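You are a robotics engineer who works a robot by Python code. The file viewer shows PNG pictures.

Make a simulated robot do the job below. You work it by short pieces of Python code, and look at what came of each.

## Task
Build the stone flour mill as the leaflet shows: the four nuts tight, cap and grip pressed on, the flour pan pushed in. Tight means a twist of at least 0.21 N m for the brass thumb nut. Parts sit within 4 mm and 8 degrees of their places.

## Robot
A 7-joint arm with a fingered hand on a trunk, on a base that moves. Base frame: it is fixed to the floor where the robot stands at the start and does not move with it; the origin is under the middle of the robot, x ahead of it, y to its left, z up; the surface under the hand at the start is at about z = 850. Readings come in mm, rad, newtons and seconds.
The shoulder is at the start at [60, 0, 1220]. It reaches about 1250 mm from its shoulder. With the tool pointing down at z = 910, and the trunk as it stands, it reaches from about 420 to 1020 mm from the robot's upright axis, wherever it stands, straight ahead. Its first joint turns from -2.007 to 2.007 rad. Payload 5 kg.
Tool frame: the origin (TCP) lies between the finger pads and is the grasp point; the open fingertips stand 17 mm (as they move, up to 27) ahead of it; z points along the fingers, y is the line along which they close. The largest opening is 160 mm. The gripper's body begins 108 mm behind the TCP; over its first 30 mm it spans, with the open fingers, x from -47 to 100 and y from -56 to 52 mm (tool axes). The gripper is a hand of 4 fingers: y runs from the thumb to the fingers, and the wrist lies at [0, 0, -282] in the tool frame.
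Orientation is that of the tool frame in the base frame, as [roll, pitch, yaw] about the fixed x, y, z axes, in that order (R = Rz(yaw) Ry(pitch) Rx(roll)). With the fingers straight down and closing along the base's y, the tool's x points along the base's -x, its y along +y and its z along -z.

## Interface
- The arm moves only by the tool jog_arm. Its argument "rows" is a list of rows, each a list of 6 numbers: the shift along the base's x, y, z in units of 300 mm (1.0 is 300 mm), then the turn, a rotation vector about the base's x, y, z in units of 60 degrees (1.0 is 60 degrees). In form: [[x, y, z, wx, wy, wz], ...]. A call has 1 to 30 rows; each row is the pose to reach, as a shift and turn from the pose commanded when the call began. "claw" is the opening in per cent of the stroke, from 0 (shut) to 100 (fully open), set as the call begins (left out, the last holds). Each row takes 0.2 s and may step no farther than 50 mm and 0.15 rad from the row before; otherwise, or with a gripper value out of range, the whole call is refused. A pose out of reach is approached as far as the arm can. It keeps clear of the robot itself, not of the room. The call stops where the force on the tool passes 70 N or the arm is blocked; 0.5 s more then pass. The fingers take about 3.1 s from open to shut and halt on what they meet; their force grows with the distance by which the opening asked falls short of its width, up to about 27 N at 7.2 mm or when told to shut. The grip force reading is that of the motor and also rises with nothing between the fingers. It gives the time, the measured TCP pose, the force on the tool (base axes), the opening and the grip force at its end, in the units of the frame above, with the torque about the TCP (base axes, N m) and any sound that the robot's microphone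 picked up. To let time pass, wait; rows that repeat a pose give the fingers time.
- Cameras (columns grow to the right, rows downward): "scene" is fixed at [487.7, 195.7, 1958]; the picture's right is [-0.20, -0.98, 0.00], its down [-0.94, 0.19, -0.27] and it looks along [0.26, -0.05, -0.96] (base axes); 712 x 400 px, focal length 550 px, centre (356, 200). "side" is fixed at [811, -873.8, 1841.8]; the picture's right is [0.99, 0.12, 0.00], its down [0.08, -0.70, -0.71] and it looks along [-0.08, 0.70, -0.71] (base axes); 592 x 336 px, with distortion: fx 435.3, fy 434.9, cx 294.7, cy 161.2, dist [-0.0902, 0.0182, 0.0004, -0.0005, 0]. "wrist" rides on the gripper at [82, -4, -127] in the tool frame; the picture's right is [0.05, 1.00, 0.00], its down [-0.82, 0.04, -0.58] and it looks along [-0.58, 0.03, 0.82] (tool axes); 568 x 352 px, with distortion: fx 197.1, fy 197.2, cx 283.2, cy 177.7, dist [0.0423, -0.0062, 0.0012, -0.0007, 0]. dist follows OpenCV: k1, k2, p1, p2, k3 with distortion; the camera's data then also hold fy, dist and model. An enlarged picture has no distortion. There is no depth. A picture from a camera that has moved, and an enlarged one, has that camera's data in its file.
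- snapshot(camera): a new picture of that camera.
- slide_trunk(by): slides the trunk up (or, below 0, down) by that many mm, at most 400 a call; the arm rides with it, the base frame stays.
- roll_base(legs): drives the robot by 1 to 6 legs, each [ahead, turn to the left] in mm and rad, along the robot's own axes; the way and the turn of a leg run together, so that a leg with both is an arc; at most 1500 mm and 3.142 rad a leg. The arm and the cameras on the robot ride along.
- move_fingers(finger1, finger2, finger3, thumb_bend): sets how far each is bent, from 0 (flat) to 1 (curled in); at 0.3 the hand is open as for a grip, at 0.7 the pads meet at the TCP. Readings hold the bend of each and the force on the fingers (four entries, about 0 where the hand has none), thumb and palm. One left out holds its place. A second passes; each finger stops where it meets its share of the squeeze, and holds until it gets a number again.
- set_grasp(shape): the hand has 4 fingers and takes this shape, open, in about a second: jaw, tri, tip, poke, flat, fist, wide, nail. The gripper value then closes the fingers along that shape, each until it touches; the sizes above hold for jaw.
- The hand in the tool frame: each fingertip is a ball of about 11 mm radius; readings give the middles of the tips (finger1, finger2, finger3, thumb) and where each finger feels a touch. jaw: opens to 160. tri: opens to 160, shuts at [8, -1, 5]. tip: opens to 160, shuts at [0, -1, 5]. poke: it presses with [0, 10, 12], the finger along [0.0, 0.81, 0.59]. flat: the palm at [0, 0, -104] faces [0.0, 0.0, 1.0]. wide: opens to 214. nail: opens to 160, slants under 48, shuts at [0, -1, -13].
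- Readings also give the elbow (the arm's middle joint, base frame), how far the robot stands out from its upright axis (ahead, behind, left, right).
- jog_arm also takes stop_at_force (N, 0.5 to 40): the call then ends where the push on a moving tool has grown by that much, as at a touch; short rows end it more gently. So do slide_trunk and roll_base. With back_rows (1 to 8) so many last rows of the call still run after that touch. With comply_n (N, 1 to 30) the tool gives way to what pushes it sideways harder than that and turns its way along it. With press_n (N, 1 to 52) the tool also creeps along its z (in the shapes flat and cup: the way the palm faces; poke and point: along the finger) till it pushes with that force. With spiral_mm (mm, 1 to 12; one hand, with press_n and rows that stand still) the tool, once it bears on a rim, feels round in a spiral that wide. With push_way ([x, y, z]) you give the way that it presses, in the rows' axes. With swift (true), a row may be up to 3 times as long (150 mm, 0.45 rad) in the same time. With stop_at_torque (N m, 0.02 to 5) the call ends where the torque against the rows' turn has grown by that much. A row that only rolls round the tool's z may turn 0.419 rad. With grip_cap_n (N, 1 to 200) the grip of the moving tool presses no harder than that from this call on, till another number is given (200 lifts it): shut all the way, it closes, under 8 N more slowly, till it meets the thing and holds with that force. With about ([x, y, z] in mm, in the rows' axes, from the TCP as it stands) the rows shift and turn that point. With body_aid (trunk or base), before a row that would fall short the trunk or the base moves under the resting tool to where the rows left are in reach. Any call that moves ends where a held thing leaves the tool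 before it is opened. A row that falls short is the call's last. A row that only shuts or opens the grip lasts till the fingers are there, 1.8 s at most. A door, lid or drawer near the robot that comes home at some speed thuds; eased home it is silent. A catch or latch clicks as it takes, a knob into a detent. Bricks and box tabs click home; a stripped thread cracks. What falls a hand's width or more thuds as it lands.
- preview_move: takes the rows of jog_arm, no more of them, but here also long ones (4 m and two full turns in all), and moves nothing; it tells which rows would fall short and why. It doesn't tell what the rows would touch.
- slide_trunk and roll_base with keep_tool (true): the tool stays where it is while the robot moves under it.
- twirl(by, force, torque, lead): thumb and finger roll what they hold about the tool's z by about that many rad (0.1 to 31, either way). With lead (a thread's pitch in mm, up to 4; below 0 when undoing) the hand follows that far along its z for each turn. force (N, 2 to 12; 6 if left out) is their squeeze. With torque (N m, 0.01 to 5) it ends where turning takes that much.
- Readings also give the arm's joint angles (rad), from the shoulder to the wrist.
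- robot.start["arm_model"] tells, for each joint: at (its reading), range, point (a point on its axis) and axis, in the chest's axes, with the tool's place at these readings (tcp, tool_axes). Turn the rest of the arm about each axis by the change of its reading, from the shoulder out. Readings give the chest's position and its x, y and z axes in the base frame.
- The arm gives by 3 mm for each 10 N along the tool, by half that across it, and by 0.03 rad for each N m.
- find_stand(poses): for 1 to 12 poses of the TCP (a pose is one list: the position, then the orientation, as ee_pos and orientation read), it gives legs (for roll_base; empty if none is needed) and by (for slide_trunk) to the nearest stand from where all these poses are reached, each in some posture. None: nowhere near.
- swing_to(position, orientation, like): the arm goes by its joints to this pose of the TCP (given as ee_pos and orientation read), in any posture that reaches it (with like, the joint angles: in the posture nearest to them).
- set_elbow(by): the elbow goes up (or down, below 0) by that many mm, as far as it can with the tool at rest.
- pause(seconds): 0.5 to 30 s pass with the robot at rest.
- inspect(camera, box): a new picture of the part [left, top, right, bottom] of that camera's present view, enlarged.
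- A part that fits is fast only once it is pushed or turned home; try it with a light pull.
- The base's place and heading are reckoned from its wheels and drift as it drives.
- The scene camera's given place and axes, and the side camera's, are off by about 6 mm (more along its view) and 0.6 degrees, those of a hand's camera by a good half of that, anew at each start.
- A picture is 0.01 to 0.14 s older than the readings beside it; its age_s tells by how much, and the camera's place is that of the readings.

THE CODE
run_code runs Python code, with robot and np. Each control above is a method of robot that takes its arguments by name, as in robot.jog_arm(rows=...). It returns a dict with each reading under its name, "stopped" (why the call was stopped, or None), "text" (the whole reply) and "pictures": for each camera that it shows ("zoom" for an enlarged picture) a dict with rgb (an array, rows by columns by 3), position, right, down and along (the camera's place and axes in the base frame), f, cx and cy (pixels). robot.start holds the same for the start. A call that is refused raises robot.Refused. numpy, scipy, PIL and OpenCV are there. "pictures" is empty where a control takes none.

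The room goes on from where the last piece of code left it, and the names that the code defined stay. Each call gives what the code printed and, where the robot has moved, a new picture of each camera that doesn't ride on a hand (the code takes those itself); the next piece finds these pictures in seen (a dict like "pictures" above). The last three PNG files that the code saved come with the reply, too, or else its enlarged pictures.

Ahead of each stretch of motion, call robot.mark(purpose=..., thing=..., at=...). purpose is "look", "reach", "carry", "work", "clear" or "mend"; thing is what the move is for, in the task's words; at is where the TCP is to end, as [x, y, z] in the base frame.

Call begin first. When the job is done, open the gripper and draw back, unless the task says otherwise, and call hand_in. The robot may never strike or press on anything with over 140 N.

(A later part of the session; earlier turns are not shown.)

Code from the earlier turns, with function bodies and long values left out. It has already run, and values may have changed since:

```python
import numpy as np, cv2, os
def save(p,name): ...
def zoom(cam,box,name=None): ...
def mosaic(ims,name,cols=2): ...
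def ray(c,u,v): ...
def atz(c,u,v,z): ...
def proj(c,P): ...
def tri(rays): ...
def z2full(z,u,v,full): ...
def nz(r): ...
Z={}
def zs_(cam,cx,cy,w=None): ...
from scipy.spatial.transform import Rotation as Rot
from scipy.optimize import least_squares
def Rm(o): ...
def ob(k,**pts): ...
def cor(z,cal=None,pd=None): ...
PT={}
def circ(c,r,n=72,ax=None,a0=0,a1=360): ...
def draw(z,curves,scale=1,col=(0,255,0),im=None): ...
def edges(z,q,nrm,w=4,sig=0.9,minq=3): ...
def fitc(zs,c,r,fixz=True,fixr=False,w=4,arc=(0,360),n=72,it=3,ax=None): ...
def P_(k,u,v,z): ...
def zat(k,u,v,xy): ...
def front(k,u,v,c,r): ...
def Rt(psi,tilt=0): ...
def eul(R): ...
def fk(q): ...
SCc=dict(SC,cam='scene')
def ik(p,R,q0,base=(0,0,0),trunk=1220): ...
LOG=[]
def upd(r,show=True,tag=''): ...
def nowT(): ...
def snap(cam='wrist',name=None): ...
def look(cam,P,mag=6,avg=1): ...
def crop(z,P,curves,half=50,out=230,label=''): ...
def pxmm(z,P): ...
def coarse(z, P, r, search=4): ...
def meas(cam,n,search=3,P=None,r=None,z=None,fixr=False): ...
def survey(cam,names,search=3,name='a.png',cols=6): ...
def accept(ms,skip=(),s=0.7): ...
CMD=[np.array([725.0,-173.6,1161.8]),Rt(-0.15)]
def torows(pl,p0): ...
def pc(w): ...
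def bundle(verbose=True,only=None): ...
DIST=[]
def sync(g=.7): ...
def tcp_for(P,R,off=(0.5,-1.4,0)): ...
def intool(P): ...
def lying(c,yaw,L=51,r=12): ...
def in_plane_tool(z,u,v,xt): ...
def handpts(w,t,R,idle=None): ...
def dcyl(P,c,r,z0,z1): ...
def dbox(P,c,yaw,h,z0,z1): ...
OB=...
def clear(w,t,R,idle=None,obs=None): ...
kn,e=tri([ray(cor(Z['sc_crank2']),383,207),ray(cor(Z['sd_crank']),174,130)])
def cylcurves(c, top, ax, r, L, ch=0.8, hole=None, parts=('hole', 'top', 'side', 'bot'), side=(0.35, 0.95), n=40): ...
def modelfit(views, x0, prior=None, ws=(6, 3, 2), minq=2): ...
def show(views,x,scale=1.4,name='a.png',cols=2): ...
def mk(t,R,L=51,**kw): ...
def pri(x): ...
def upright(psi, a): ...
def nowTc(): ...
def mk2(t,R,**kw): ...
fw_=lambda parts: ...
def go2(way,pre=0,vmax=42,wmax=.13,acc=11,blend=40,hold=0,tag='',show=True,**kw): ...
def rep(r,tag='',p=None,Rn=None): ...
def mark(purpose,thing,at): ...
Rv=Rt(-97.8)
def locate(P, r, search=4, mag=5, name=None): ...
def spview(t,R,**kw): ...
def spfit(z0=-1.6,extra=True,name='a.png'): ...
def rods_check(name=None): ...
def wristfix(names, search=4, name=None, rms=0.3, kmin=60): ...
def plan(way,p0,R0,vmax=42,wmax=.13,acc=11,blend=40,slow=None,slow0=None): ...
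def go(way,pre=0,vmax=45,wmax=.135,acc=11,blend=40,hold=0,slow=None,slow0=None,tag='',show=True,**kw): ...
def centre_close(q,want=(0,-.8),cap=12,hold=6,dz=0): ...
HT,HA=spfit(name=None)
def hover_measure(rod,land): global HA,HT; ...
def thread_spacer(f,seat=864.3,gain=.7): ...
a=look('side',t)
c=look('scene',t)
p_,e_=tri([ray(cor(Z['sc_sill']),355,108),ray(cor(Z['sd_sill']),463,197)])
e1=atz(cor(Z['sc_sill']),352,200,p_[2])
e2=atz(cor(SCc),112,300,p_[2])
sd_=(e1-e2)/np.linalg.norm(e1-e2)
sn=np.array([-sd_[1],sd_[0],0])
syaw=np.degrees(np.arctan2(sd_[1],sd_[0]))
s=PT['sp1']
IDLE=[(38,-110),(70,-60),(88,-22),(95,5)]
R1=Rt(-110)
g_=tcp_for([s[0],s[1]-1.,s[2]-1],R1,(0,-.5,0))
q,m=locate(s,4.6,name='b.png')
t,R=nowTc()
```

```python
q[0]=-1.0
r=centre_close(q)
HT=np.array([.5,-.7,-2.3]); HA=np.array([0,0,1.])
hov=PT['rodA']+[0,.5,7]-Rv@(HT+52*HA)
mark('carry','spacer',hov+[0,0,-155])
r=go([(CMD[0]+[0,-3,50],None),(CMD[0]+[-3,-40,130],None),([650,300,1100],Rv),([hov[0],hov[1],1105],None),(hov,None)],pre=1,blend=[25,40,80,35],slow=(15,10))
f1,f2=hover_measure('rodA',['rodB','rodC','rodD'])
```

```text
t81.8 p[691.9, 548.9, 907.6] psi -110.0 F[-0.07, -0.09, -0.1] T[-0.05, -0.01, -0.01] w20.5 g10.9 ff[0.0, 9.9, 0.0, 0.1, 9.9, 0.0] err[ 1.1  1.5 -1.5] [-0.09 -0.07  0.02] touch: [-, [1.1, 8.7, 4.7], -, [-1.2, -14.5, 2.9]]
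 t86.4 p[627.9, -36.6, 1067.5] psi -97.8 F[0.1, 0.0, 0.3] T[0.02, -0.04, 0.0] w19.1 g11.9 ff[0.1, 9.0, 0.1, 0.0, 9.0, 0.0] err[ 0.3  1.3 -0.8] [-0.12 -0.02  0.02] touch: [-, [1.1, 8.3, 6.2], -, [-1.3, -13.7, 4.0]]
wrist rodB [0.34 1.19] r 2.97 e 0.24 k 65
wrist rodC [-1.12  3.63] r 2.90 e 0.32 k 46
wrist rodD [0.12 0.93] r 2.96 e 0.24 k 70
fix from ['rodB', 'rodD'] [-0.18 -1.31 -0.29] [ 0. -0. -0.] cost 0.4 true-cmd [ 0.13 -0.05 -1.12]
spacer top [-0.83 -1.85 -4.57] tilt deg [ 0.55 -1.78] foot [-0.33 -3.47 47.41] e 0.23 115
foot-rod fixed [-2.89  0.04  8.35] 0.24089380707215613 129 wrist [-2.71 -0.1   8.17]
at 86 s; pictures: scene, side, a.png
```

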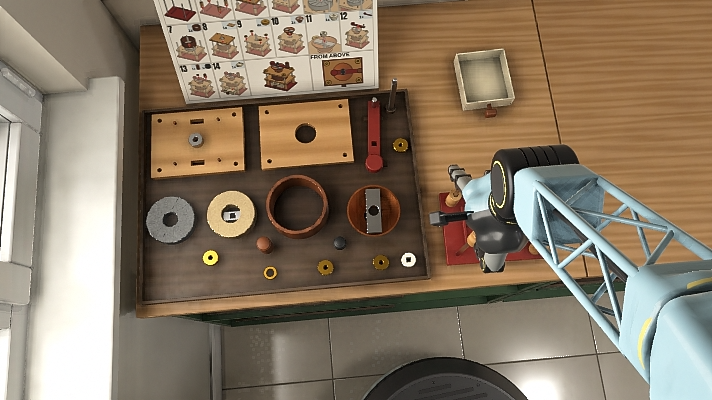

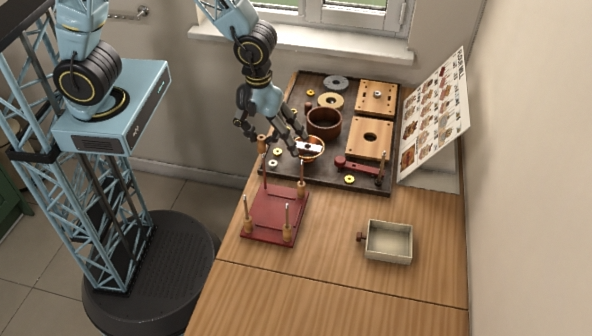

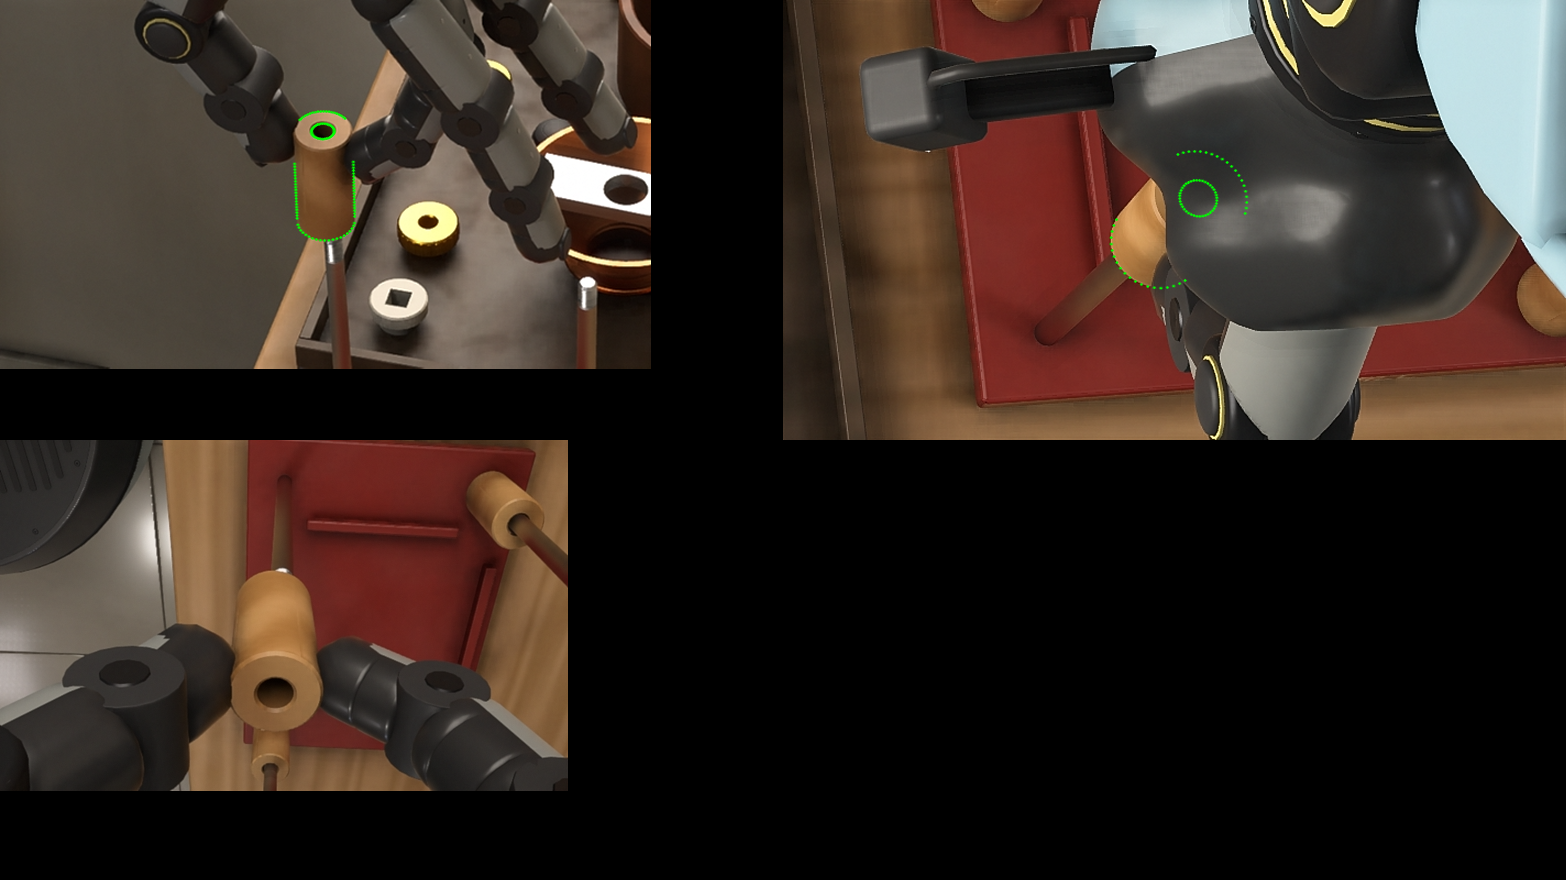

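```python
r=thread_spacer(np.array([-2.8,0.,8.3]))
# hub of plate 1 from the fixed cameras
zb=look('scene',PT['bush'],avg=3); zc=dict(Z['sd_p1'],key='sd_p1')
c0=np.mean([PT[k] for k in('p1FL','p1FR','p1NL','p1NR')],0); print('plate centre',c0,PT['bush'])
def hub(x,c): return cylcurves(c,x[:3],np.array([0,0,-1.]),x[3],x[2]-c0[2]+.8,parts=('top','side','bot'),side=(.2,.9))
views=[(zb,hub),(zc,hub)]
y,e,k=modelfit(views,[c0[0],c0[1],898,14],ws=(4,3,2)); print(y,e,k)
mosaic([crop(z,y[:3],f(y,cor(z)),half=30*pxmm(z,y[:3]),out=420) for z,f in views],'a.png')
print([np.linalg.norm(PT[a]-PT[b]).round(2) for a,b in[('p1FL','p1FR'),('p1NL','p1NR'),('p1FL','p1NL'),('p1FR','p1NR'),('rodB','rodC'),('rodA','rodD'),('rodA','rodB'),('rodC','rodD')]])
```

```text
t88.2 p[629.3, -38.7, 1037.8] psi -97.7 F[-0.3, 0.3, -0.2] T[0.03, 0.01, 0.03] w19.1 g11.8 ff[0.1, 9.1, 0.1, 0.1, 9.0, 0.1] err[-0.1 -1.3 -0.3] [ 0.16 -0.01  0.08] touch: [-, [0.7, 8.8, 5.6], -, [-0.6, -14.2, 4.4]]
 t90.2 p[630.1, -37.0, 914.2] psi -97.7 F[-0.4, -1.1, -0.8] T[-0.02, 0.01, 0.0] w18.9 g11.8 ff[0.0, 9.2, 0.0, 0.0, 9.2, 0.0] err[0.7 0.4 0.4] [ 0.16 -0.01  0.08] touch: [-, [0.6, 8.9, 4.9], -, [-0.7, -13.8, 3.2]]
plate centre [963.56 437.81 882.8 ] [963.36 437.45 897.94]
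[963.25 437.3  898.76  13.67] 0.5603111011414472 126
[np.float64(156.46), np.float64(156.43), np.float64(110.38), np.float64(110.26), np.float64(156.08), np.float64(155.93), np.float64(110.08), np.float64(110.14)]
at 90 s; pictures: scene, side, a.png
```

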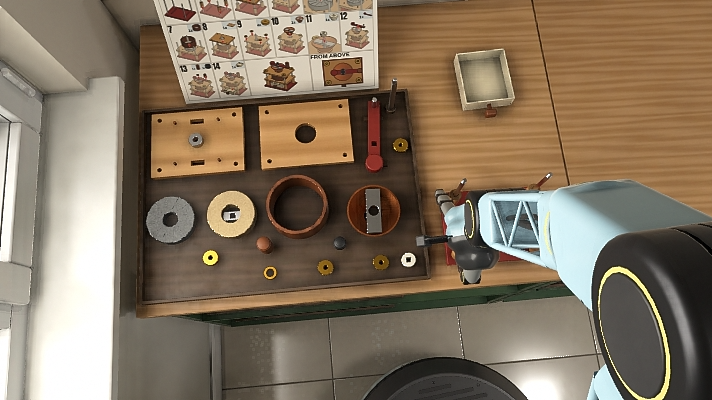

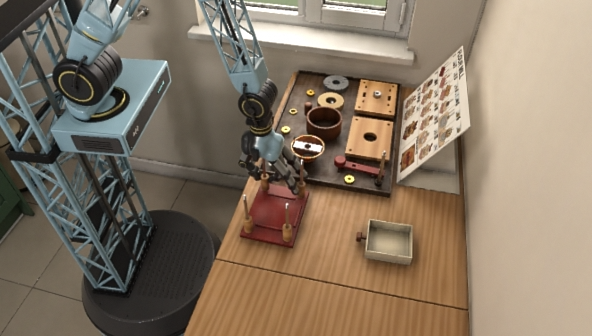

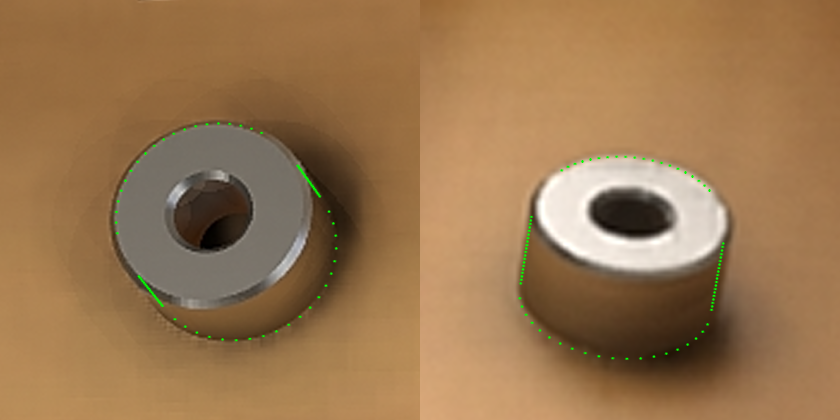

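```python
for p_ in('p1','p2'):
    DIST+= [(p_+'FL',p_+'FR',156.05,.1),(p_+'NL',p_+'NR',156.05,.1),(p_+'FL',p_+'NL',110.05,.1),(p_+'FR',p_+'NR',110.05,.1)]
DIST+=[('rodB','rodC',156.05,.1),('rodA','rodD',156.05,.1),('rodA','rodB',110.05,.1),('rodC','rodD',110.05,.1)]
bundle(only=['rodA','rodB','rodC','rodD','p1FL','p1NR','p2C'])
def rect(P):
    # P: FL,FR,NL,NR -> centre and yaw of the short axis
    P=np.array(P); u=(P[0]+P[1]-P[2]-P[3])/2; v=(P[0]+P[2]-P[1]-P[3])/2
    a=np.arctan2(u[1],u[0]); b=np.arctan2(v[1],v[0])-np.pi/2
    return P.mean(0),float(np.degrees((a*110**2+b*156**2)/(110**2+156**2)))
c1,y1=rect([PT['p1'+k] for k in('FL','FR','NL','NR')]); cm,ym=rect([PT['rod'+k] for k in 'BCAD']); print(c1,y1,cm,ym)
mark('clear','spacer',CMD[0]+[0,0,125])
r=go((CMD[0]+[0,0,125],None),pre=3,claw=pc(50),acc=12)
R1=Rt(y1-180); g_=tcp_for([c1[0],c1[1],c1[2]+17.5+4],R1,(0,-.8,0))
mark('reach','lower plate',g_)
r=go([(CMD[0]+[25,40,25],Rt(-102)),([880,330,1050],Rt(-175)),([g_[0],g_[1],1000],R1),(g_,None)],blend=[30,80,50],slow=(35,12))
snap(name='c.png')
hubtop=np.array([c1[0],c1[1],c1[2]+16])
g=wristfix(['p1FL','p1FR','p1NL','p1NR','run','bed'],name='b.png')
q,m=locate(hubtop-[0,0,.7],5.4); print(q,m['x'],m['e'],m['k'],intool(hubtop))
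t,R=nowTc(); mosaic([look('wrist',t,mag=2.5),m['im'],look('side',t)],'a.png',3)
```

```text
scene [-3.7  3.3  4.9] [-0.23  0.07  0.11] sd [1.5 1.5 1.1]
side [ 1.1 -0.6 -6.2] [-0.23  0.03 -0.06] sd [1.6 1.3 1.4]
wrist [ 0.4  1.9 -0.9] [-0.19  0.01 -0.3 ] sd [0.7 0.8 0.9]
t11.8 [ 0.06 -0.32 -0.06] [ 0.02  0.02 -0.01]
t2.1 [0.26 0.21 1.17] [ 0.04  0.   -0.05]
t23.5 [-0.5   0.74  0.39] [ 0.03 -0.05  0.03]
t38.5 [ 0.05 -1.72  0.33] [0.01 0.01 0.  ]
t6.4 [ 0.36 -1.49 -0.38] [-0.02  0.05  0.04]
t7.8 [ 0.05  1.19 -0.36] [ 0.01  0.   -0.  ]
w0 [ 0.08 -0.41 -0.06] [ 0.01 -0.07 -0.  ]
p1FL [1026.8  508.3  882.9] sd [0.9 0.8 1. ] moved [-0.5 -1.   0.1]
p1NR [899.7 365.7 882.8] sd [0.8 0.7 1. ] moved [-0.2 -0.6  0.1]
p2C [937.5 213.5 880.7] sd [0.7 0.7 1. ] moved [-0.2 -0.4  0. ]
rodA [ 627.2  -37.5 1011.3] sd [0.6 0.7 1. ] moved [ 0.2  0.2 -0.3]
rodB [ 736.3  -52.2 1011.3] sd [0.6 0.6 1. ] moved [ 0.2  0.2 -0.3]
rodC [ 715.6 -206.8 1011.3] sd [0.7 0.7 1. ] moved [ 0.2  0.2 -0.3]
rodD [ 606.5 -192.2 1011.3] sd [0.7 0.7 1. ] moved [ 0.3  0.1 -0.3]
cost 30.8 137
[963.22 437.   882.85] -6.538529245009249 [ 671.4  -122.16 1011.3 ] -7.629608144755262
 t93.7 p[627.1, -37.0, 1039.6] psi -97.7 F[0.1, -0.5, -0.1] T[-0.01, 0.03, -0.01] w49.7 g0.0 ff[0.0, 0.0, 0.1, 0.1, 0.1, 0.0] err[-2.3  0.4  0.8] [ 0.03 -0.11  0.14] 
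 t98.4 p[964.5, 435.6, 903.6] psi 173.6 F[0.0, 0.5, -0.2] T[-0.03, 0.01, 0.02] w49.7 g0.0 ff[0.0, 0.0, 0.0, 0.0, 0.0, 0.0] err[ 1.4 -0.6 -0.8] [-0.27 -0.03  0.12] 
wrist p1FL [-0.4   0.49] r 4.83 e 0.13 k 72
wrist p1FR [-0.61 -1.02] r 4.84 e 0.13 k 72
wrist p1NL [-6.82  3.  ] r 8.59 e 0.50 k 10
wrist p1NR [-1.53 -0.74] r 4.78 e 0.06 k 45
wrist run [-2.68 -0.5 ] r 19.08 e 0.34 k 71
wrist bed [-1.84  0.62] r 14.99 e 0.28 k 72
fix from ['p1FL', 'p1FR', 'bed'] [ 0.24  0.22 -1.36] [0.02 0.04 0.03] cost 1.1 true-cmd [ 1.61 -0.39 -2.11]
[-0.61 -1.    4.08] [964.25 436.86 898.15   5.41] 0.3065461695723316 59 [-1.64 -1.03  3.38]
at 98 s; pictures: scene, side, c.png, b.png, a.png
```

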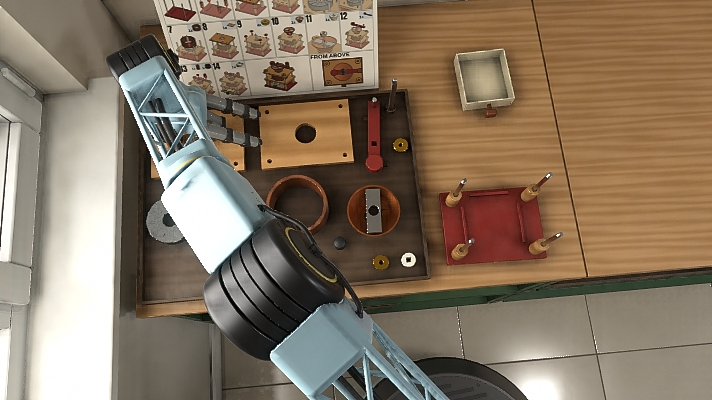

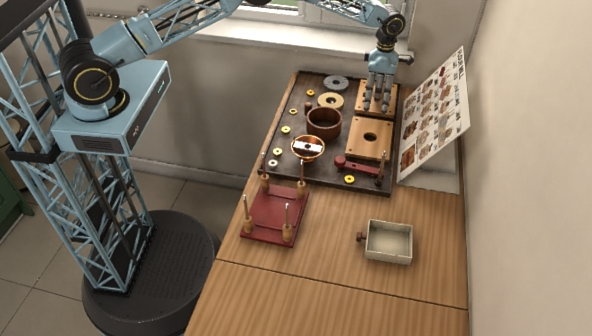

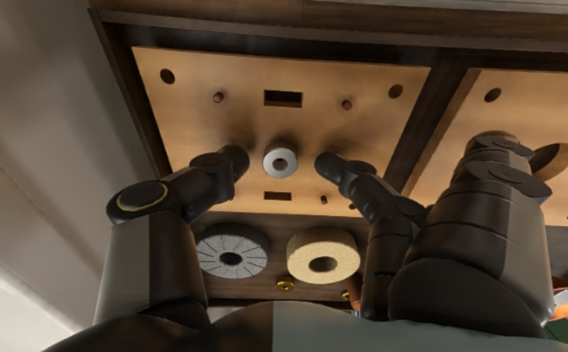

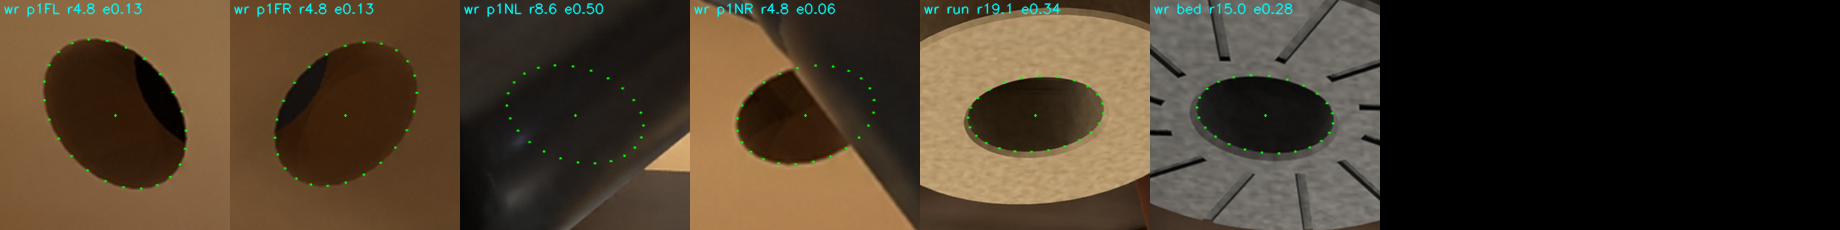

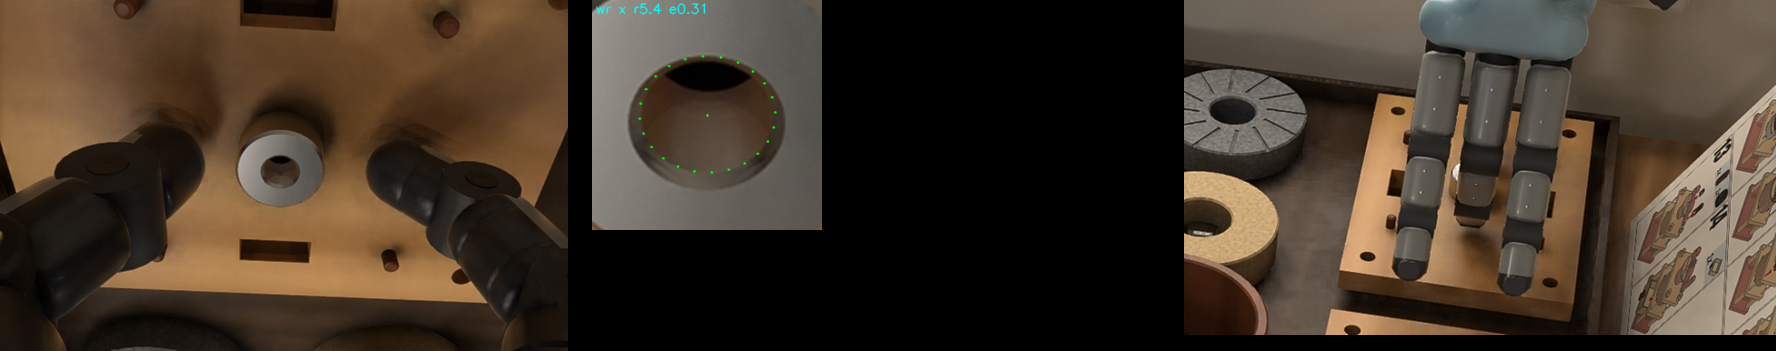

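```python
p=CMD[0]+CMD[1]@np.array([-1.4,0,0])
r=go([(p+[0,0,-1],None),(p+[0,0,-6],None)],vmax=1.5,acc=1.5,blend=.5,stop_at_force=1.5)
print(r['fingertips'])
```

```text
t100.0 p[963.2, 437.1, 900.5] psi 173.6 F[0.0, 0.3, 1.2] T[-0.05, 0.01, 0.0] w50.3 g0.0 ff[0.1, 1.3, 0.0, 0.0, 0.0, 0.1] err[1.5 0.7 2.1] [-0.32 -0.02  0.12] STOP: stopped in row 5: the force on the tool changed by as much as was asked; the commanded pose now lies on the row's line, as far along as the tool got touch: [-, [-1.3, 34.6, 18.5], -, -] | stopped in row 5: the force on the tool changed by as much as was asked; the commanded pose now lies on the row's line, as far along as the tool got
[[30.1, 124.3, -14.7], [-0.4, 34.5, 6.3], [-29.7, 124.9, -14.8], [0.2, -37.8, 3.3]]
at 100 s; pictures: scene, side
```

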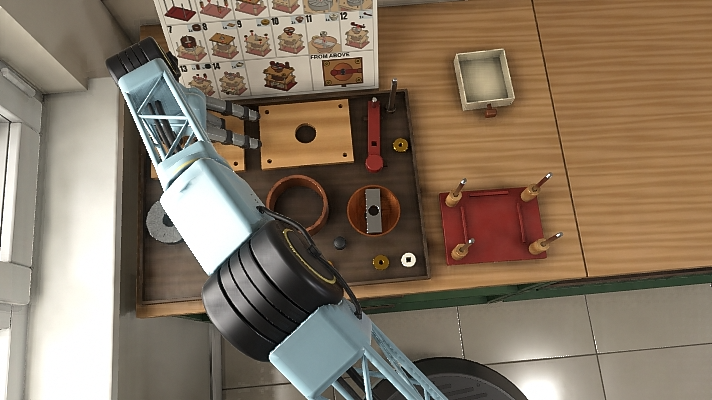

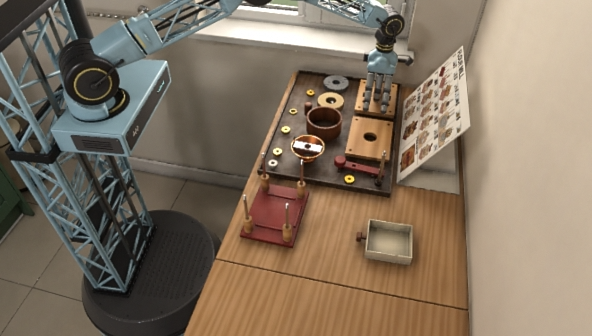

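```python
R=CMD[1]; ax=R[:,0]
Q=Rot.from_rotvec(ax*np.radians(2.3)).as_matrix()
if (Q@R@np.array([0,-1,0]))[2]>0: Q=Q.T
piv=CMD[0]+R@np.array([0,27,18.]); R2=Q@R; p=piv-R2@np.array([0,27,18.])
print(p-CMD[0])
r=go((p+[0,0,-.3],R2),hold=8,claw=0,grip_cap_n=200)
print(r['fingertips'])
t,R=nowTc(); save(look('wrist',t,mag=3),'a.png')
```

```text
[ 0.08  0.7  -1.1 ]
 t102.5 p[962.1, 437.6, 901.2] psi 173.7 F[-0.08, 1.28, 3.75] T[0.08, -0.02, 0.02] w24.8 g27.2 ff[0.0, 24.3, 0.0, 0.1, 28.0, 0.0] err[-1.2 -0.2  2.1] [0.27 0.08 0.24] touch: [-, [0.8, 15.5, 5.9], -, [1.3, -15.4, 6.7]]
[[29.6, 110.0, -2.4], [0.1, 21.3, 6.6], [-30.0, 110.8, -4.1], [0.0, -23.5, 3.1]]
at 102 s; pictures: scene, side, a.png
```

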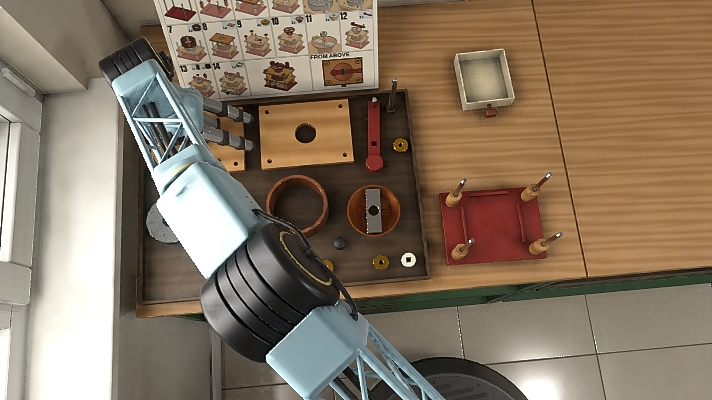

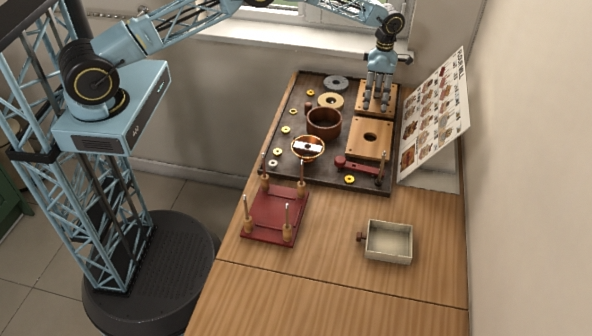

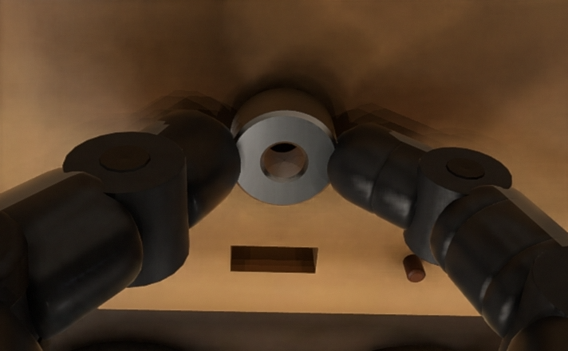

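```python
mark('carry','lower plate',[cm[0],cm[1],950])
r=go((CMD[0]+[0,0,22],None),vmax=7,acc=3,hold=1)
print(r['fingertips'])
HOLES={'FL':(55.03,78.03),'FR':(55.03,-78.03),'NL':(-55.03,78.03),'NR':(-55.03,-78.03)}
def bodyR(x): return Rot.from_rotvec([x[3],x[4],0]).as_matrix()@Rot.from_euler('z',x[5]).as_matrix()
def platepts(x,k,dz=0): return x[:3]+bodyR(x)@np.array([*HOLES[k],dz])
def fitplate(x0,which,r=4.8,search=5,prior=(5,5,3,.03,.03,.03),name='b.png',extra=()):
    # which: list of (camera, hole); x: centre of the top face, tilt, yaw
    x0=np.array(x0,float); D=[]
    for cam,k in which:
        P=platepts(x0,k) if k in HOLES else x0[:3]+bodyR(x0)@np.array(EXTRA[k][0]); rr=r if k in HOLES else EXTRA[k][1]
        z=look(cam,P,mag=6 if rr<10 or cam!='wrist' else 3)
        if z is None: continue
        m=meas(cam,k,search,P=P,r=rr,z=z); ok=m['k']>=55 and m['e']<.4 and abs(m['x'][3]-rr)<max(.5,.04*rr)
        if not ok: cv2.putText(m['im'],'X',(5,60),0,1.5,(255,0,0),3)
        D.append((k,m,ok))
    def res(x):
        o=[(x-x0)/np.array(prior)]
        for k,m,ok in D:
            if ok: o.append((proj(cor(m['z']),platepts(x,k) if k in HOLES else x[:3]+bodyR(x)@np.array(EXTRA[k][0]))-m['uv'])/(.7 if k in HOLES else 1.5))
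        return np.concatenate(o)
    s=least_squares(res,x0,loss='soft_l1',x_scale='jac'); x=s.x; sd=np.sqrt(np.diag(np.linalg.inv(s.jac.T@s.jac)))
    print('plate',x[:3],'tilt',np.degrees(x[3:5]),'yaw %.2f'%np.degrees(x[5]),'sd',sd[:3],np.degrees(sd[3:]),'cost %.1f'%s.cost,[(m['z']['cam'][:2],k) for k,m,ok in D if ok])
    if name: mosaic([m['im'] for k,m,ok in D],name,7)
    return x
EXTRA={'hub':((0,0,16),6.2)}
snap(name='c.png')
g=wristfix(['p2FL','p2NL','bed','run'])
ALL=[(c,k) for c in('wrist','side','scene') for k in HOLES]
xp=fitplate([c1[0],c1[1],c1[2]+20,0,0,np.radians(y1)],ALL+[('wrist','hub')],search=6)
```

```text
t104.2 p[962.7, 438.7, 920.9] psi 173.6 F[0.0, -0.1, -3.1] T[-0.03, -0.01, 0.02] w24.7 g27.4 ff[0.1, 23.6, 0.0, 0.1, 23.3, 0.0] err[-0.6  0.9 -0.2] [0.04 0.11 0.18] touch: [-, [0.7, 15.2, 6.1], -, [1.8, -13.9, 5.4]]
[[30.0, 95.2, 4.5], [0.1, 21.3, 6.6], [-30.2, 97.9, 2.4], [0.0, -23.5, 3.1]]
wrist p2FL [-1.07  0.83] r 4.88 e 0.24 k 72
wrist p2NL [-0.93  0.92] r 4.94 e 0.25 k 53
wrist bed [0.05 0.4 ] r 14.81 e 0.26 k 72
wrist run [-0.62  0.76] r 18.83 e 0.26 k 70
fix from ['p2FL', 'bed', 'run'] [ 1.03 -0.55  0.47] [0.04 0.   0.05] cost 1.0 true-cmd [0.45 0.35 0.27]
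plate [964.2  437.08 902.97] tilt [-0.2  -0.15] yaw -6.29 sd [0.05 0.09 0.18] [0.15 0.18 0.05] cost 3.2 [('wr', 'FL'), ('wr', 'FR'), ('si', 'FL'), ('si', 'FR'), ('si', 'NL'), ('si', 'NR'), ('sc', 'NR'), ('wr', 'hub')]
at 104 s; pictures: scene, side, c.png, b.png
```

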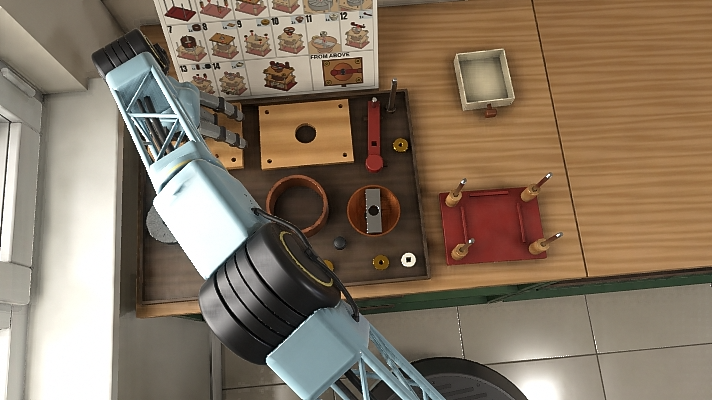

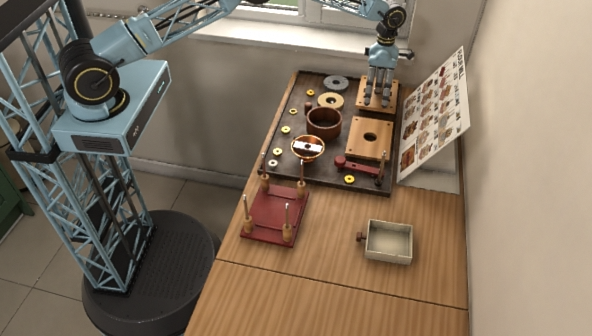

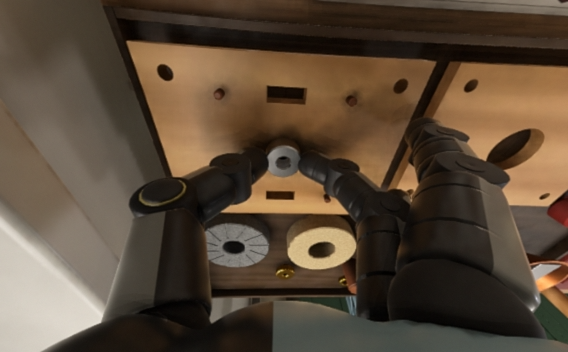

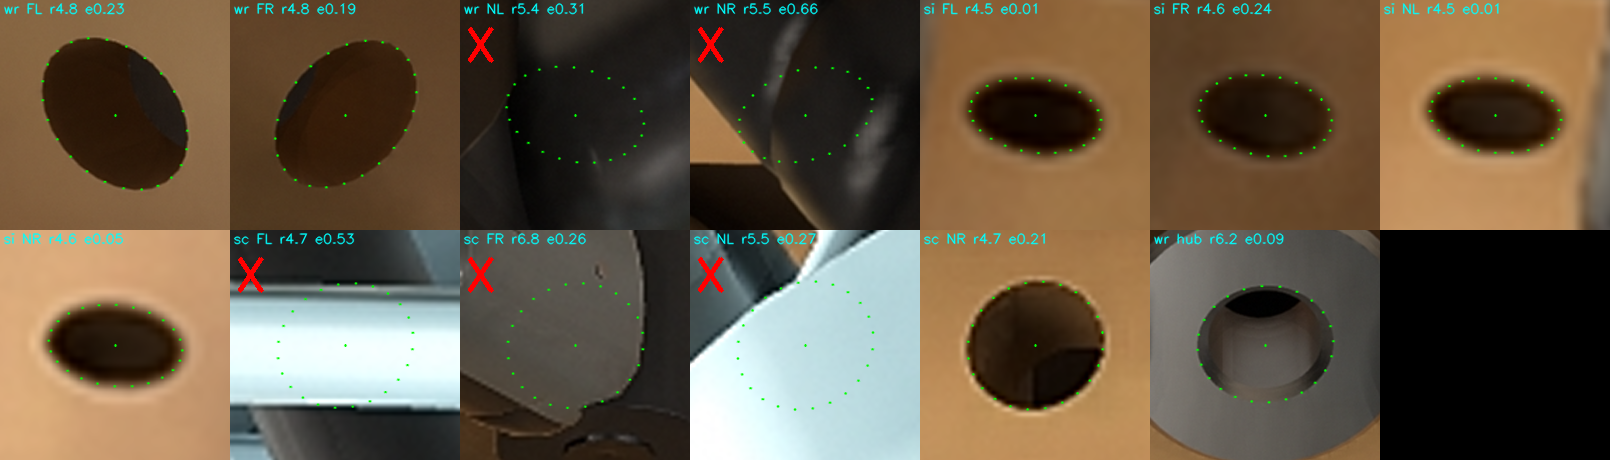

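```python
def body_in_tool(x):
    t,R=nowTc(); return R.T@(x[:3]-t),R.T@bodyR(x)
def tool_for_body(BT,pos,yaw):
    R=Rot.from_euler('z',yaw,degrees=True).as_matrix()@BT[1].T; return np.array(pos)-R@BT[0],R
def predict(BT):
    t,R=nowTc(); Rb=R@BT[1]; yw=np.arctan2(Rb[1,0],Rb[0,0]); rv=Rot.from_matrix(Rb@Rot.from_euler('z',-yw).as_matrix()).as_rotvec(); return np.array([*(t+R@BT[0]),rv[0],rv[1],yw])
ms=rods_check()
BT=body_in_tool(xp); hov,Rh=tool_for_body(BT,[cm[0],cm[1],cm[2]+6+14],ym); print(hov)
r=go([(CMD[0]+[-15,-20,110],None),([830,230,1085],Rh),([hov[0],hov[1],1085],None),(hov,None)],blend=[45,80,30],vmax=38,acc=8,slow=(12,8),hold=1)
snap(name='c.png')
xp=fitplate(predict(BT),[(c,k) for c in('side','scene') for k in HOLES],search=4,name=None)
def wrist_from_body(x,keys,r=4.8):
    ms={k:meas('wrist',k,4,P=platepts(x,k),r=r) for k in keys}; print({k:(m['x'][:2]-platepts(x,k)[:2],round(m['e'],2)) for k,m in ms.items() if m})
wrist_from_body(xp,['FL','FR'])
for k,rd in zip(('FL','FR','NL','NR'),'BCAD'): print(k,platepts(xp,k,-14)-PT['rod'+rd])
mosaic([look('side',cm,mag=3.5),look('scene',cm,mag=3.5)],'a.png')
```

```text
scene rodA [-0.01 -0.11] r 3.21 e 0.35 k 60
scene rodB [ 0.04 -0.01] r 3.22 e 0.28 k 55
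scene rodC [-0.04  0.07] r 3.15 e 0.30 k 56
scene rodD [-0.08 -0.03] r 3.20 e 0.27 k 59
[ 671.   -121.15 1049.71]
 t108.4 p[722.4, -6.9, 1088.4] psi 172.6 F[-0.1, 0.5, 0.3] T[0.0, 0.01, -0.03] w4.3 g0.1 ff[0.0, 0.1, 0.1, 0.1, 0.1, 0.1] err[ 51.4 114.3  38.7] [ 0.28 -0.1   0.2 ] STOP: stopped in row 19: the held thing left the tool; the commanded pose is now the measured one stopped in row 19: the held thing left the tool; the commanded pose is now the measured one
plate [ 722.84   -7.82 1069.99] tilt [ 0.28 -0.1 ] yaw -7.43 sd [5. 5. 3.] [1.72 1.72 1.72] cost 0.0 []
{'FL': (array([ 0.5 , -2.15]), np.float64(0.42)), 'FR': (array([ 0.75, -1.9 ]), np.float64(0.17))}
FL [ 51.24 114.65  45.14]
FR [ 51.75 114.57  44.35]
NL [ 51.17 114.26  45.03]
NR [ 51.69 114.16  44.22]
at 108 s; pictures: scene, side, c.png, a.png
```

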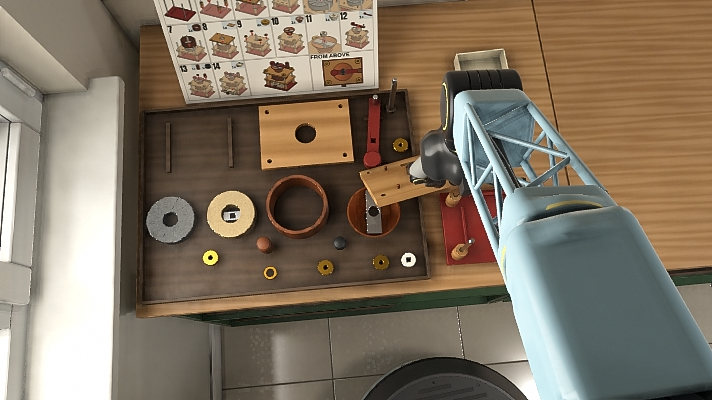

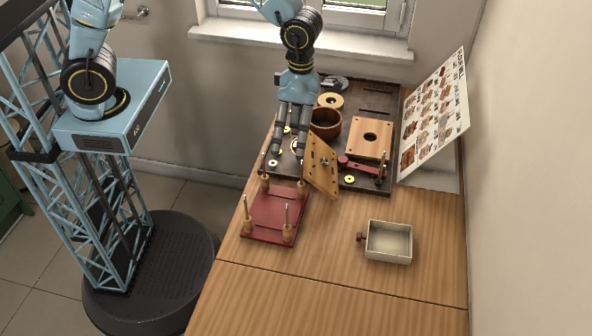

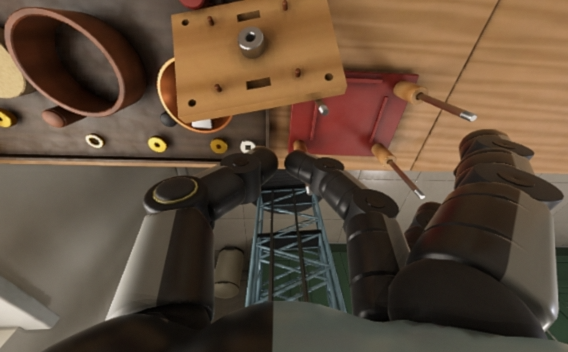

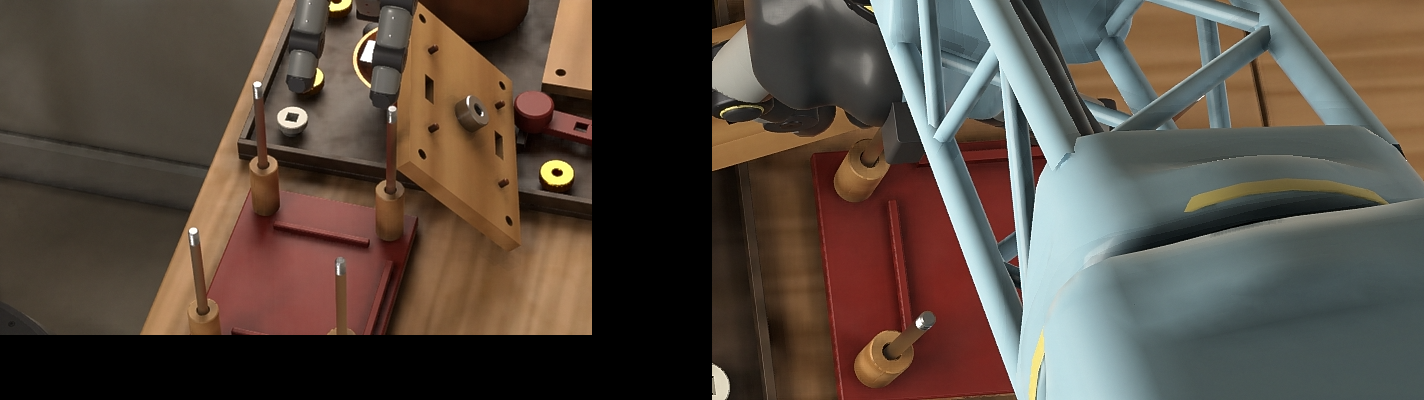

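```python
a=snap('scene'); b=snap('side'); c=snap('wrist')
mosaic([look('side',[780,20,900],mag=3),look('scene',[780,40,880],mag=3),c,look('wrist',[800,20,880],mag=2)],'a.png')
print(LOG[-1]['text'])
```

```text
clock: 108.4
ee_pos: [722.4, -6.9, 1088.4]
orientation: [3.111, 0.004, -0.13]
wrist_force: [-0.1, 0.5, 0.3]
ft_torque: [0.0, 0.01, -0.03]
grip_width: 4.3
grip_force: 0.1
shape: tip
bend: [0.01, 0.69, 0.02, 0.68]
finger forces: [0.0, 0.1, 0.1, 0.1, 0.1, 0.1]
fingertips: [[29.8, 124.7, -14.9], [0.0, 11.0, 6.7], [-29.8, 124.3, -14.2], [-0.5, -16.0, 3.7]]
joint angles: [-0.396, 0.377, -0.468, 2.046, 0.194, 0.775, 1.517]
elbow: [376.6, 65.2, 1669.5]
joints allow a turn about the tool's z of: [2.269, -5.76]
trunk travel left (down, up): [-576.0, 414.0]
robot x, y, heading: [108.5, -0.7, -0.007]
stands out: [722.0, 310.0, 350.0, 350.0]
chest position: [109.8, -0.5, 1220.9]
chest axes: [[1.0, -0.001, 0.0], [0.001, 1.0, 0.0002], [0.0, -0.0002, 1.0]]
stopped in row 19: the held thing left the tool; the commanded pose is now the measured one
at 108 s; pictures: a.png
```

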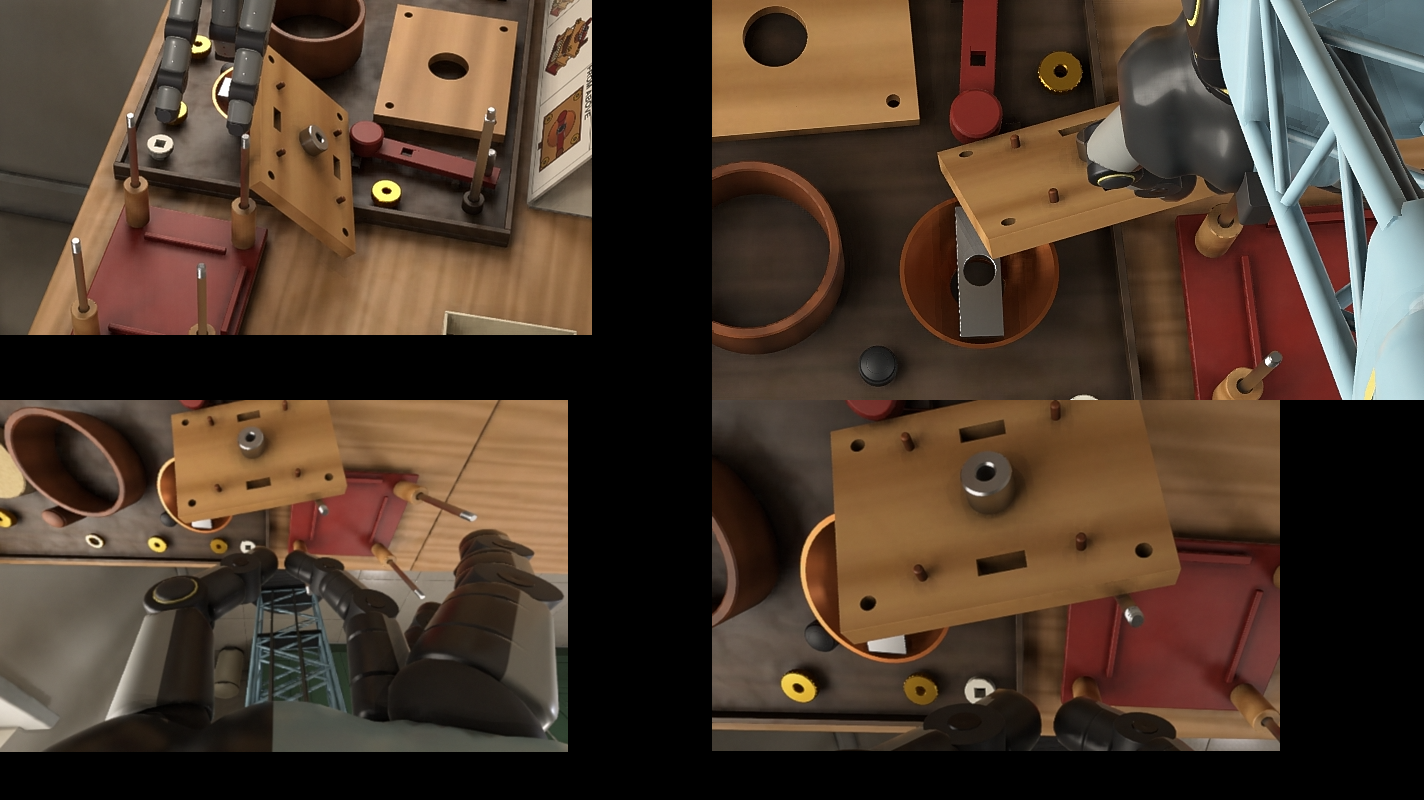

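```python
ms=survey('side',['rodA','rodB','rodC','rodD','bear','p2NR','p2FR'],3,None)
ms=survey('scene',['rodA','hop','nut4','bear','nut3','p2NR'],5,'b.png')
g=wristfix(['rodA','rodC','rodD','wash','run'],name=None)
za=look('side',[790,20,930],mag=5); zb=look('scene',[790,60,930],mag=5); zc=look('wrist',[790,10,930],mag=2.4); zd=look('scene',[900,50,880],mag=5)
mosaic([za,zb,zc,zd],'a.png')
```

```text
side rodA [-0.15 -0.12] r 3.07 e 0.23 k 72
side rodB [-0.06 -0.04] r 3.02 e 0.13 k 72
side rodC [-0.36 -0.15] r 2.91 e 0.21 k 70
side rodD [-0.33 -0.25] r 2.99 e 0.12 k 72
side bear [-0.35  0.54] r 13.47 e 0.22 k 72
side p2NR [-0.04 -0.13] r 4.82 e 0.19 k 72
side p2FR [-1.6   6.19] r 4.34 e 0.29 k 50
scene rodA [-2.06  4.73] r 2.55 e 0.31 k 44
scene hop [-1.7   0.36] r 10.48 e 0.24 k 72
scene nut4 [-0.13 -0.03] r 4.57 e 0.29 k 69
scene bear [-0.05  0.06] r 14.01 e 0.25 k 65
scene nut3 [-0.33 -0.1 ] r 4.57 e 0.38 k 72
scene p2NR [0.08 0.03] r 4.85 e 0.24 k 72
wrist rodA [ 0.04 -3.24] r 3.00 e 0.25 k 58
wrist rodC [ 0.67 -3.68] r 2.98 e 0.22 k 71
wrist rodD [ 0.55 -3.44] r 2.99 e 0.19 k 71
wrist wash [0.53 0.49] r 8.38 e 0.02 k 72
fix from ['rodC', 'rodD', 'wash'] [-1.4   2.31 -1.81] [-0.09  0.03 -0.  ] cost 3.6 true-cmd [-1.4   2.31 -1.81]
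at 108 s; pictures: b.png, a.png
```

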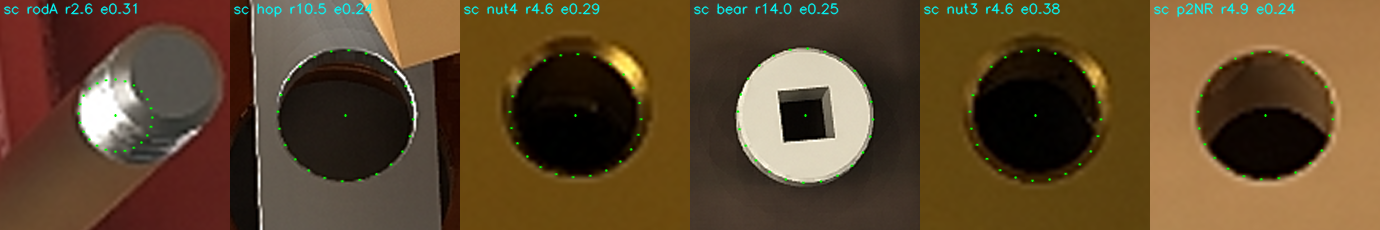

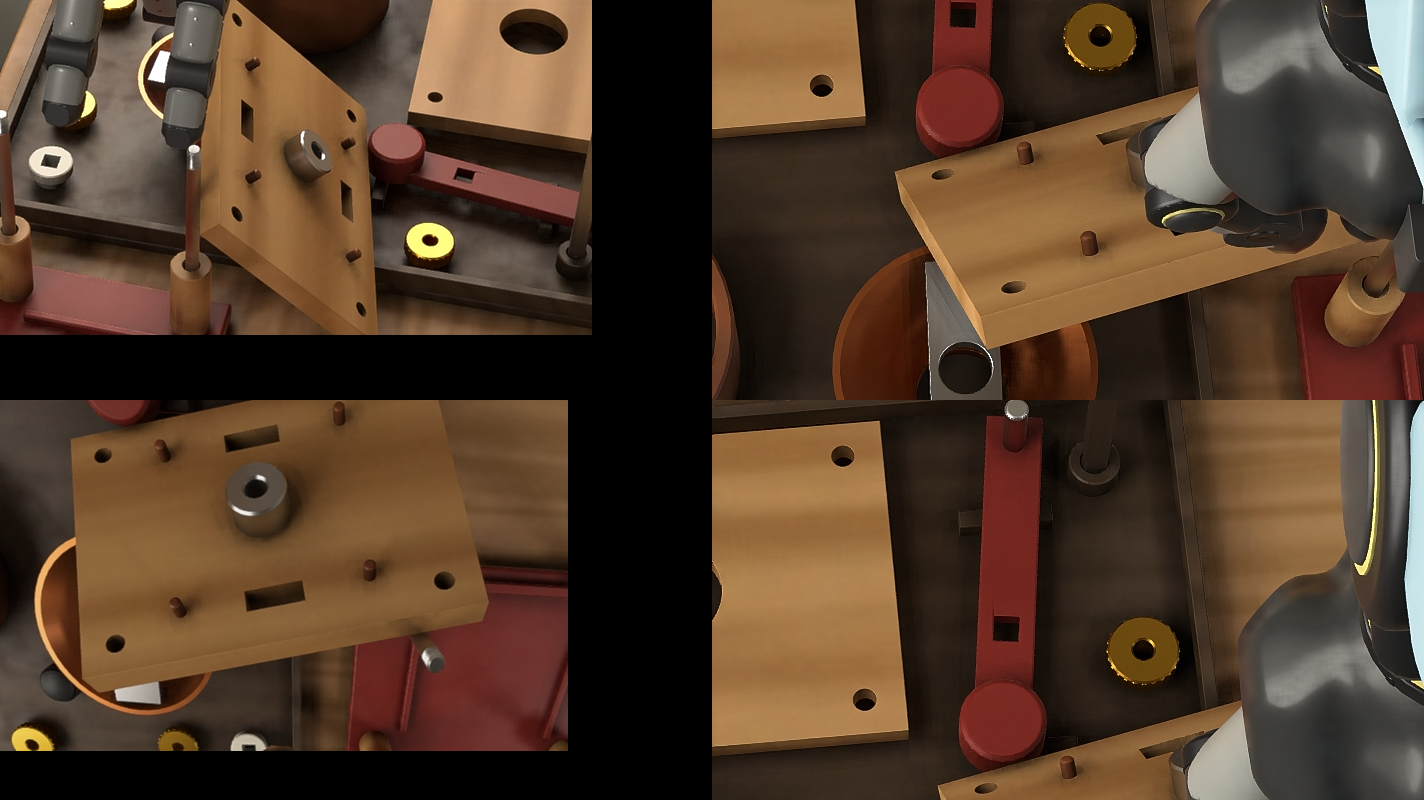

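```python
pk=[(za,'NL',(237,20)),(za,'NR',(237,213)),(za,'FR',(360,309)),(zb,'FL',(231,175)),(zb,'NL',(302,288)),(zc,'FL',(103,55)),(zc,'NL',(116,243)),(zc,'NR',(445,181))]
def res(x): return np.concatenate([proj(cor(z),platepts(x,k))-np.array(uv) for z,k,uv in pk])
s=least_squares(res,[790,10,930,0,.9,0.],x_scale=[1,1,1,.01,.01,.01]); xl=s.x; Rl=bodyR(xl); print(xl[:3],Rl,s.fun.round(1))
cor8=np.array([xl[:3]+Rl@np.array([a*70,b*95,c]) for c in(0,-14) for a in(1,-1) for b in(1,-1)]); print(cor8)
def boxedges(x,h=(70,95,14),n=25):
    R=bodyR(x); out=[]
    for zz in(0,-h[2]):
        C=np.array([[1,1],[1,-1],[-1,-1],[-1,1],[1,1]])*np.array(h[:2])
        for a,b in zip(C[:-1],C[1:]): out.append(x[:3]+np.c_[np.linspace(a,b,n),np.full(n,zz)]@R.T)
    return out
mosaic([draw(z,boxedges(xl)) for z in(za,zb,zc)],'a.png')
print('tilt',np.degrees(np.arccos(Rl[2,2])),'long axis',Rl[:,1])
PT['hop_now']=np.array([*ms['hop']['x'][:3]])
kn=atz(cor(zd),291,318,kn[2]+2); print('knob',kn,'crank pin',atz(cor(zd),305,9,PT['cpin'][2]),PT['cpin'],PT['shaft'])
```

```text
[791.18  19.79 934.5 ] [[ 0.67 -0.09  0.74]
 [ 0.08  1.    0.05]
 [-0.74  0.02  0.67]] [-0.6  0.5 -0.5  0.6  0.8  0.1  1.4 -0.5  0.7 -0.6  0.   0.7 -1.6  0.7 -1.8 -0.5]
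[[829.38 119.9  885.05]
 [846.84 -69.25 880.66]
 [735.52 108.83 988.34]
 [752.98 -80.31 983.94]
 [819.07 119.17 875.61]
 [836.53 -69.98 871.21]
 [725.21 108.1  978.89]
 [742.67 -81.04 974.49]]
tilt 47.5704099195539 long axis [-0.09  1.    0.02]
knob [850.72  88.81 891.08] crank pin [976.26  56.34 908.85] [971.64  61.4  908.85] [962.89  24.12 997.84]
at 108 s; pictures: a.png
```

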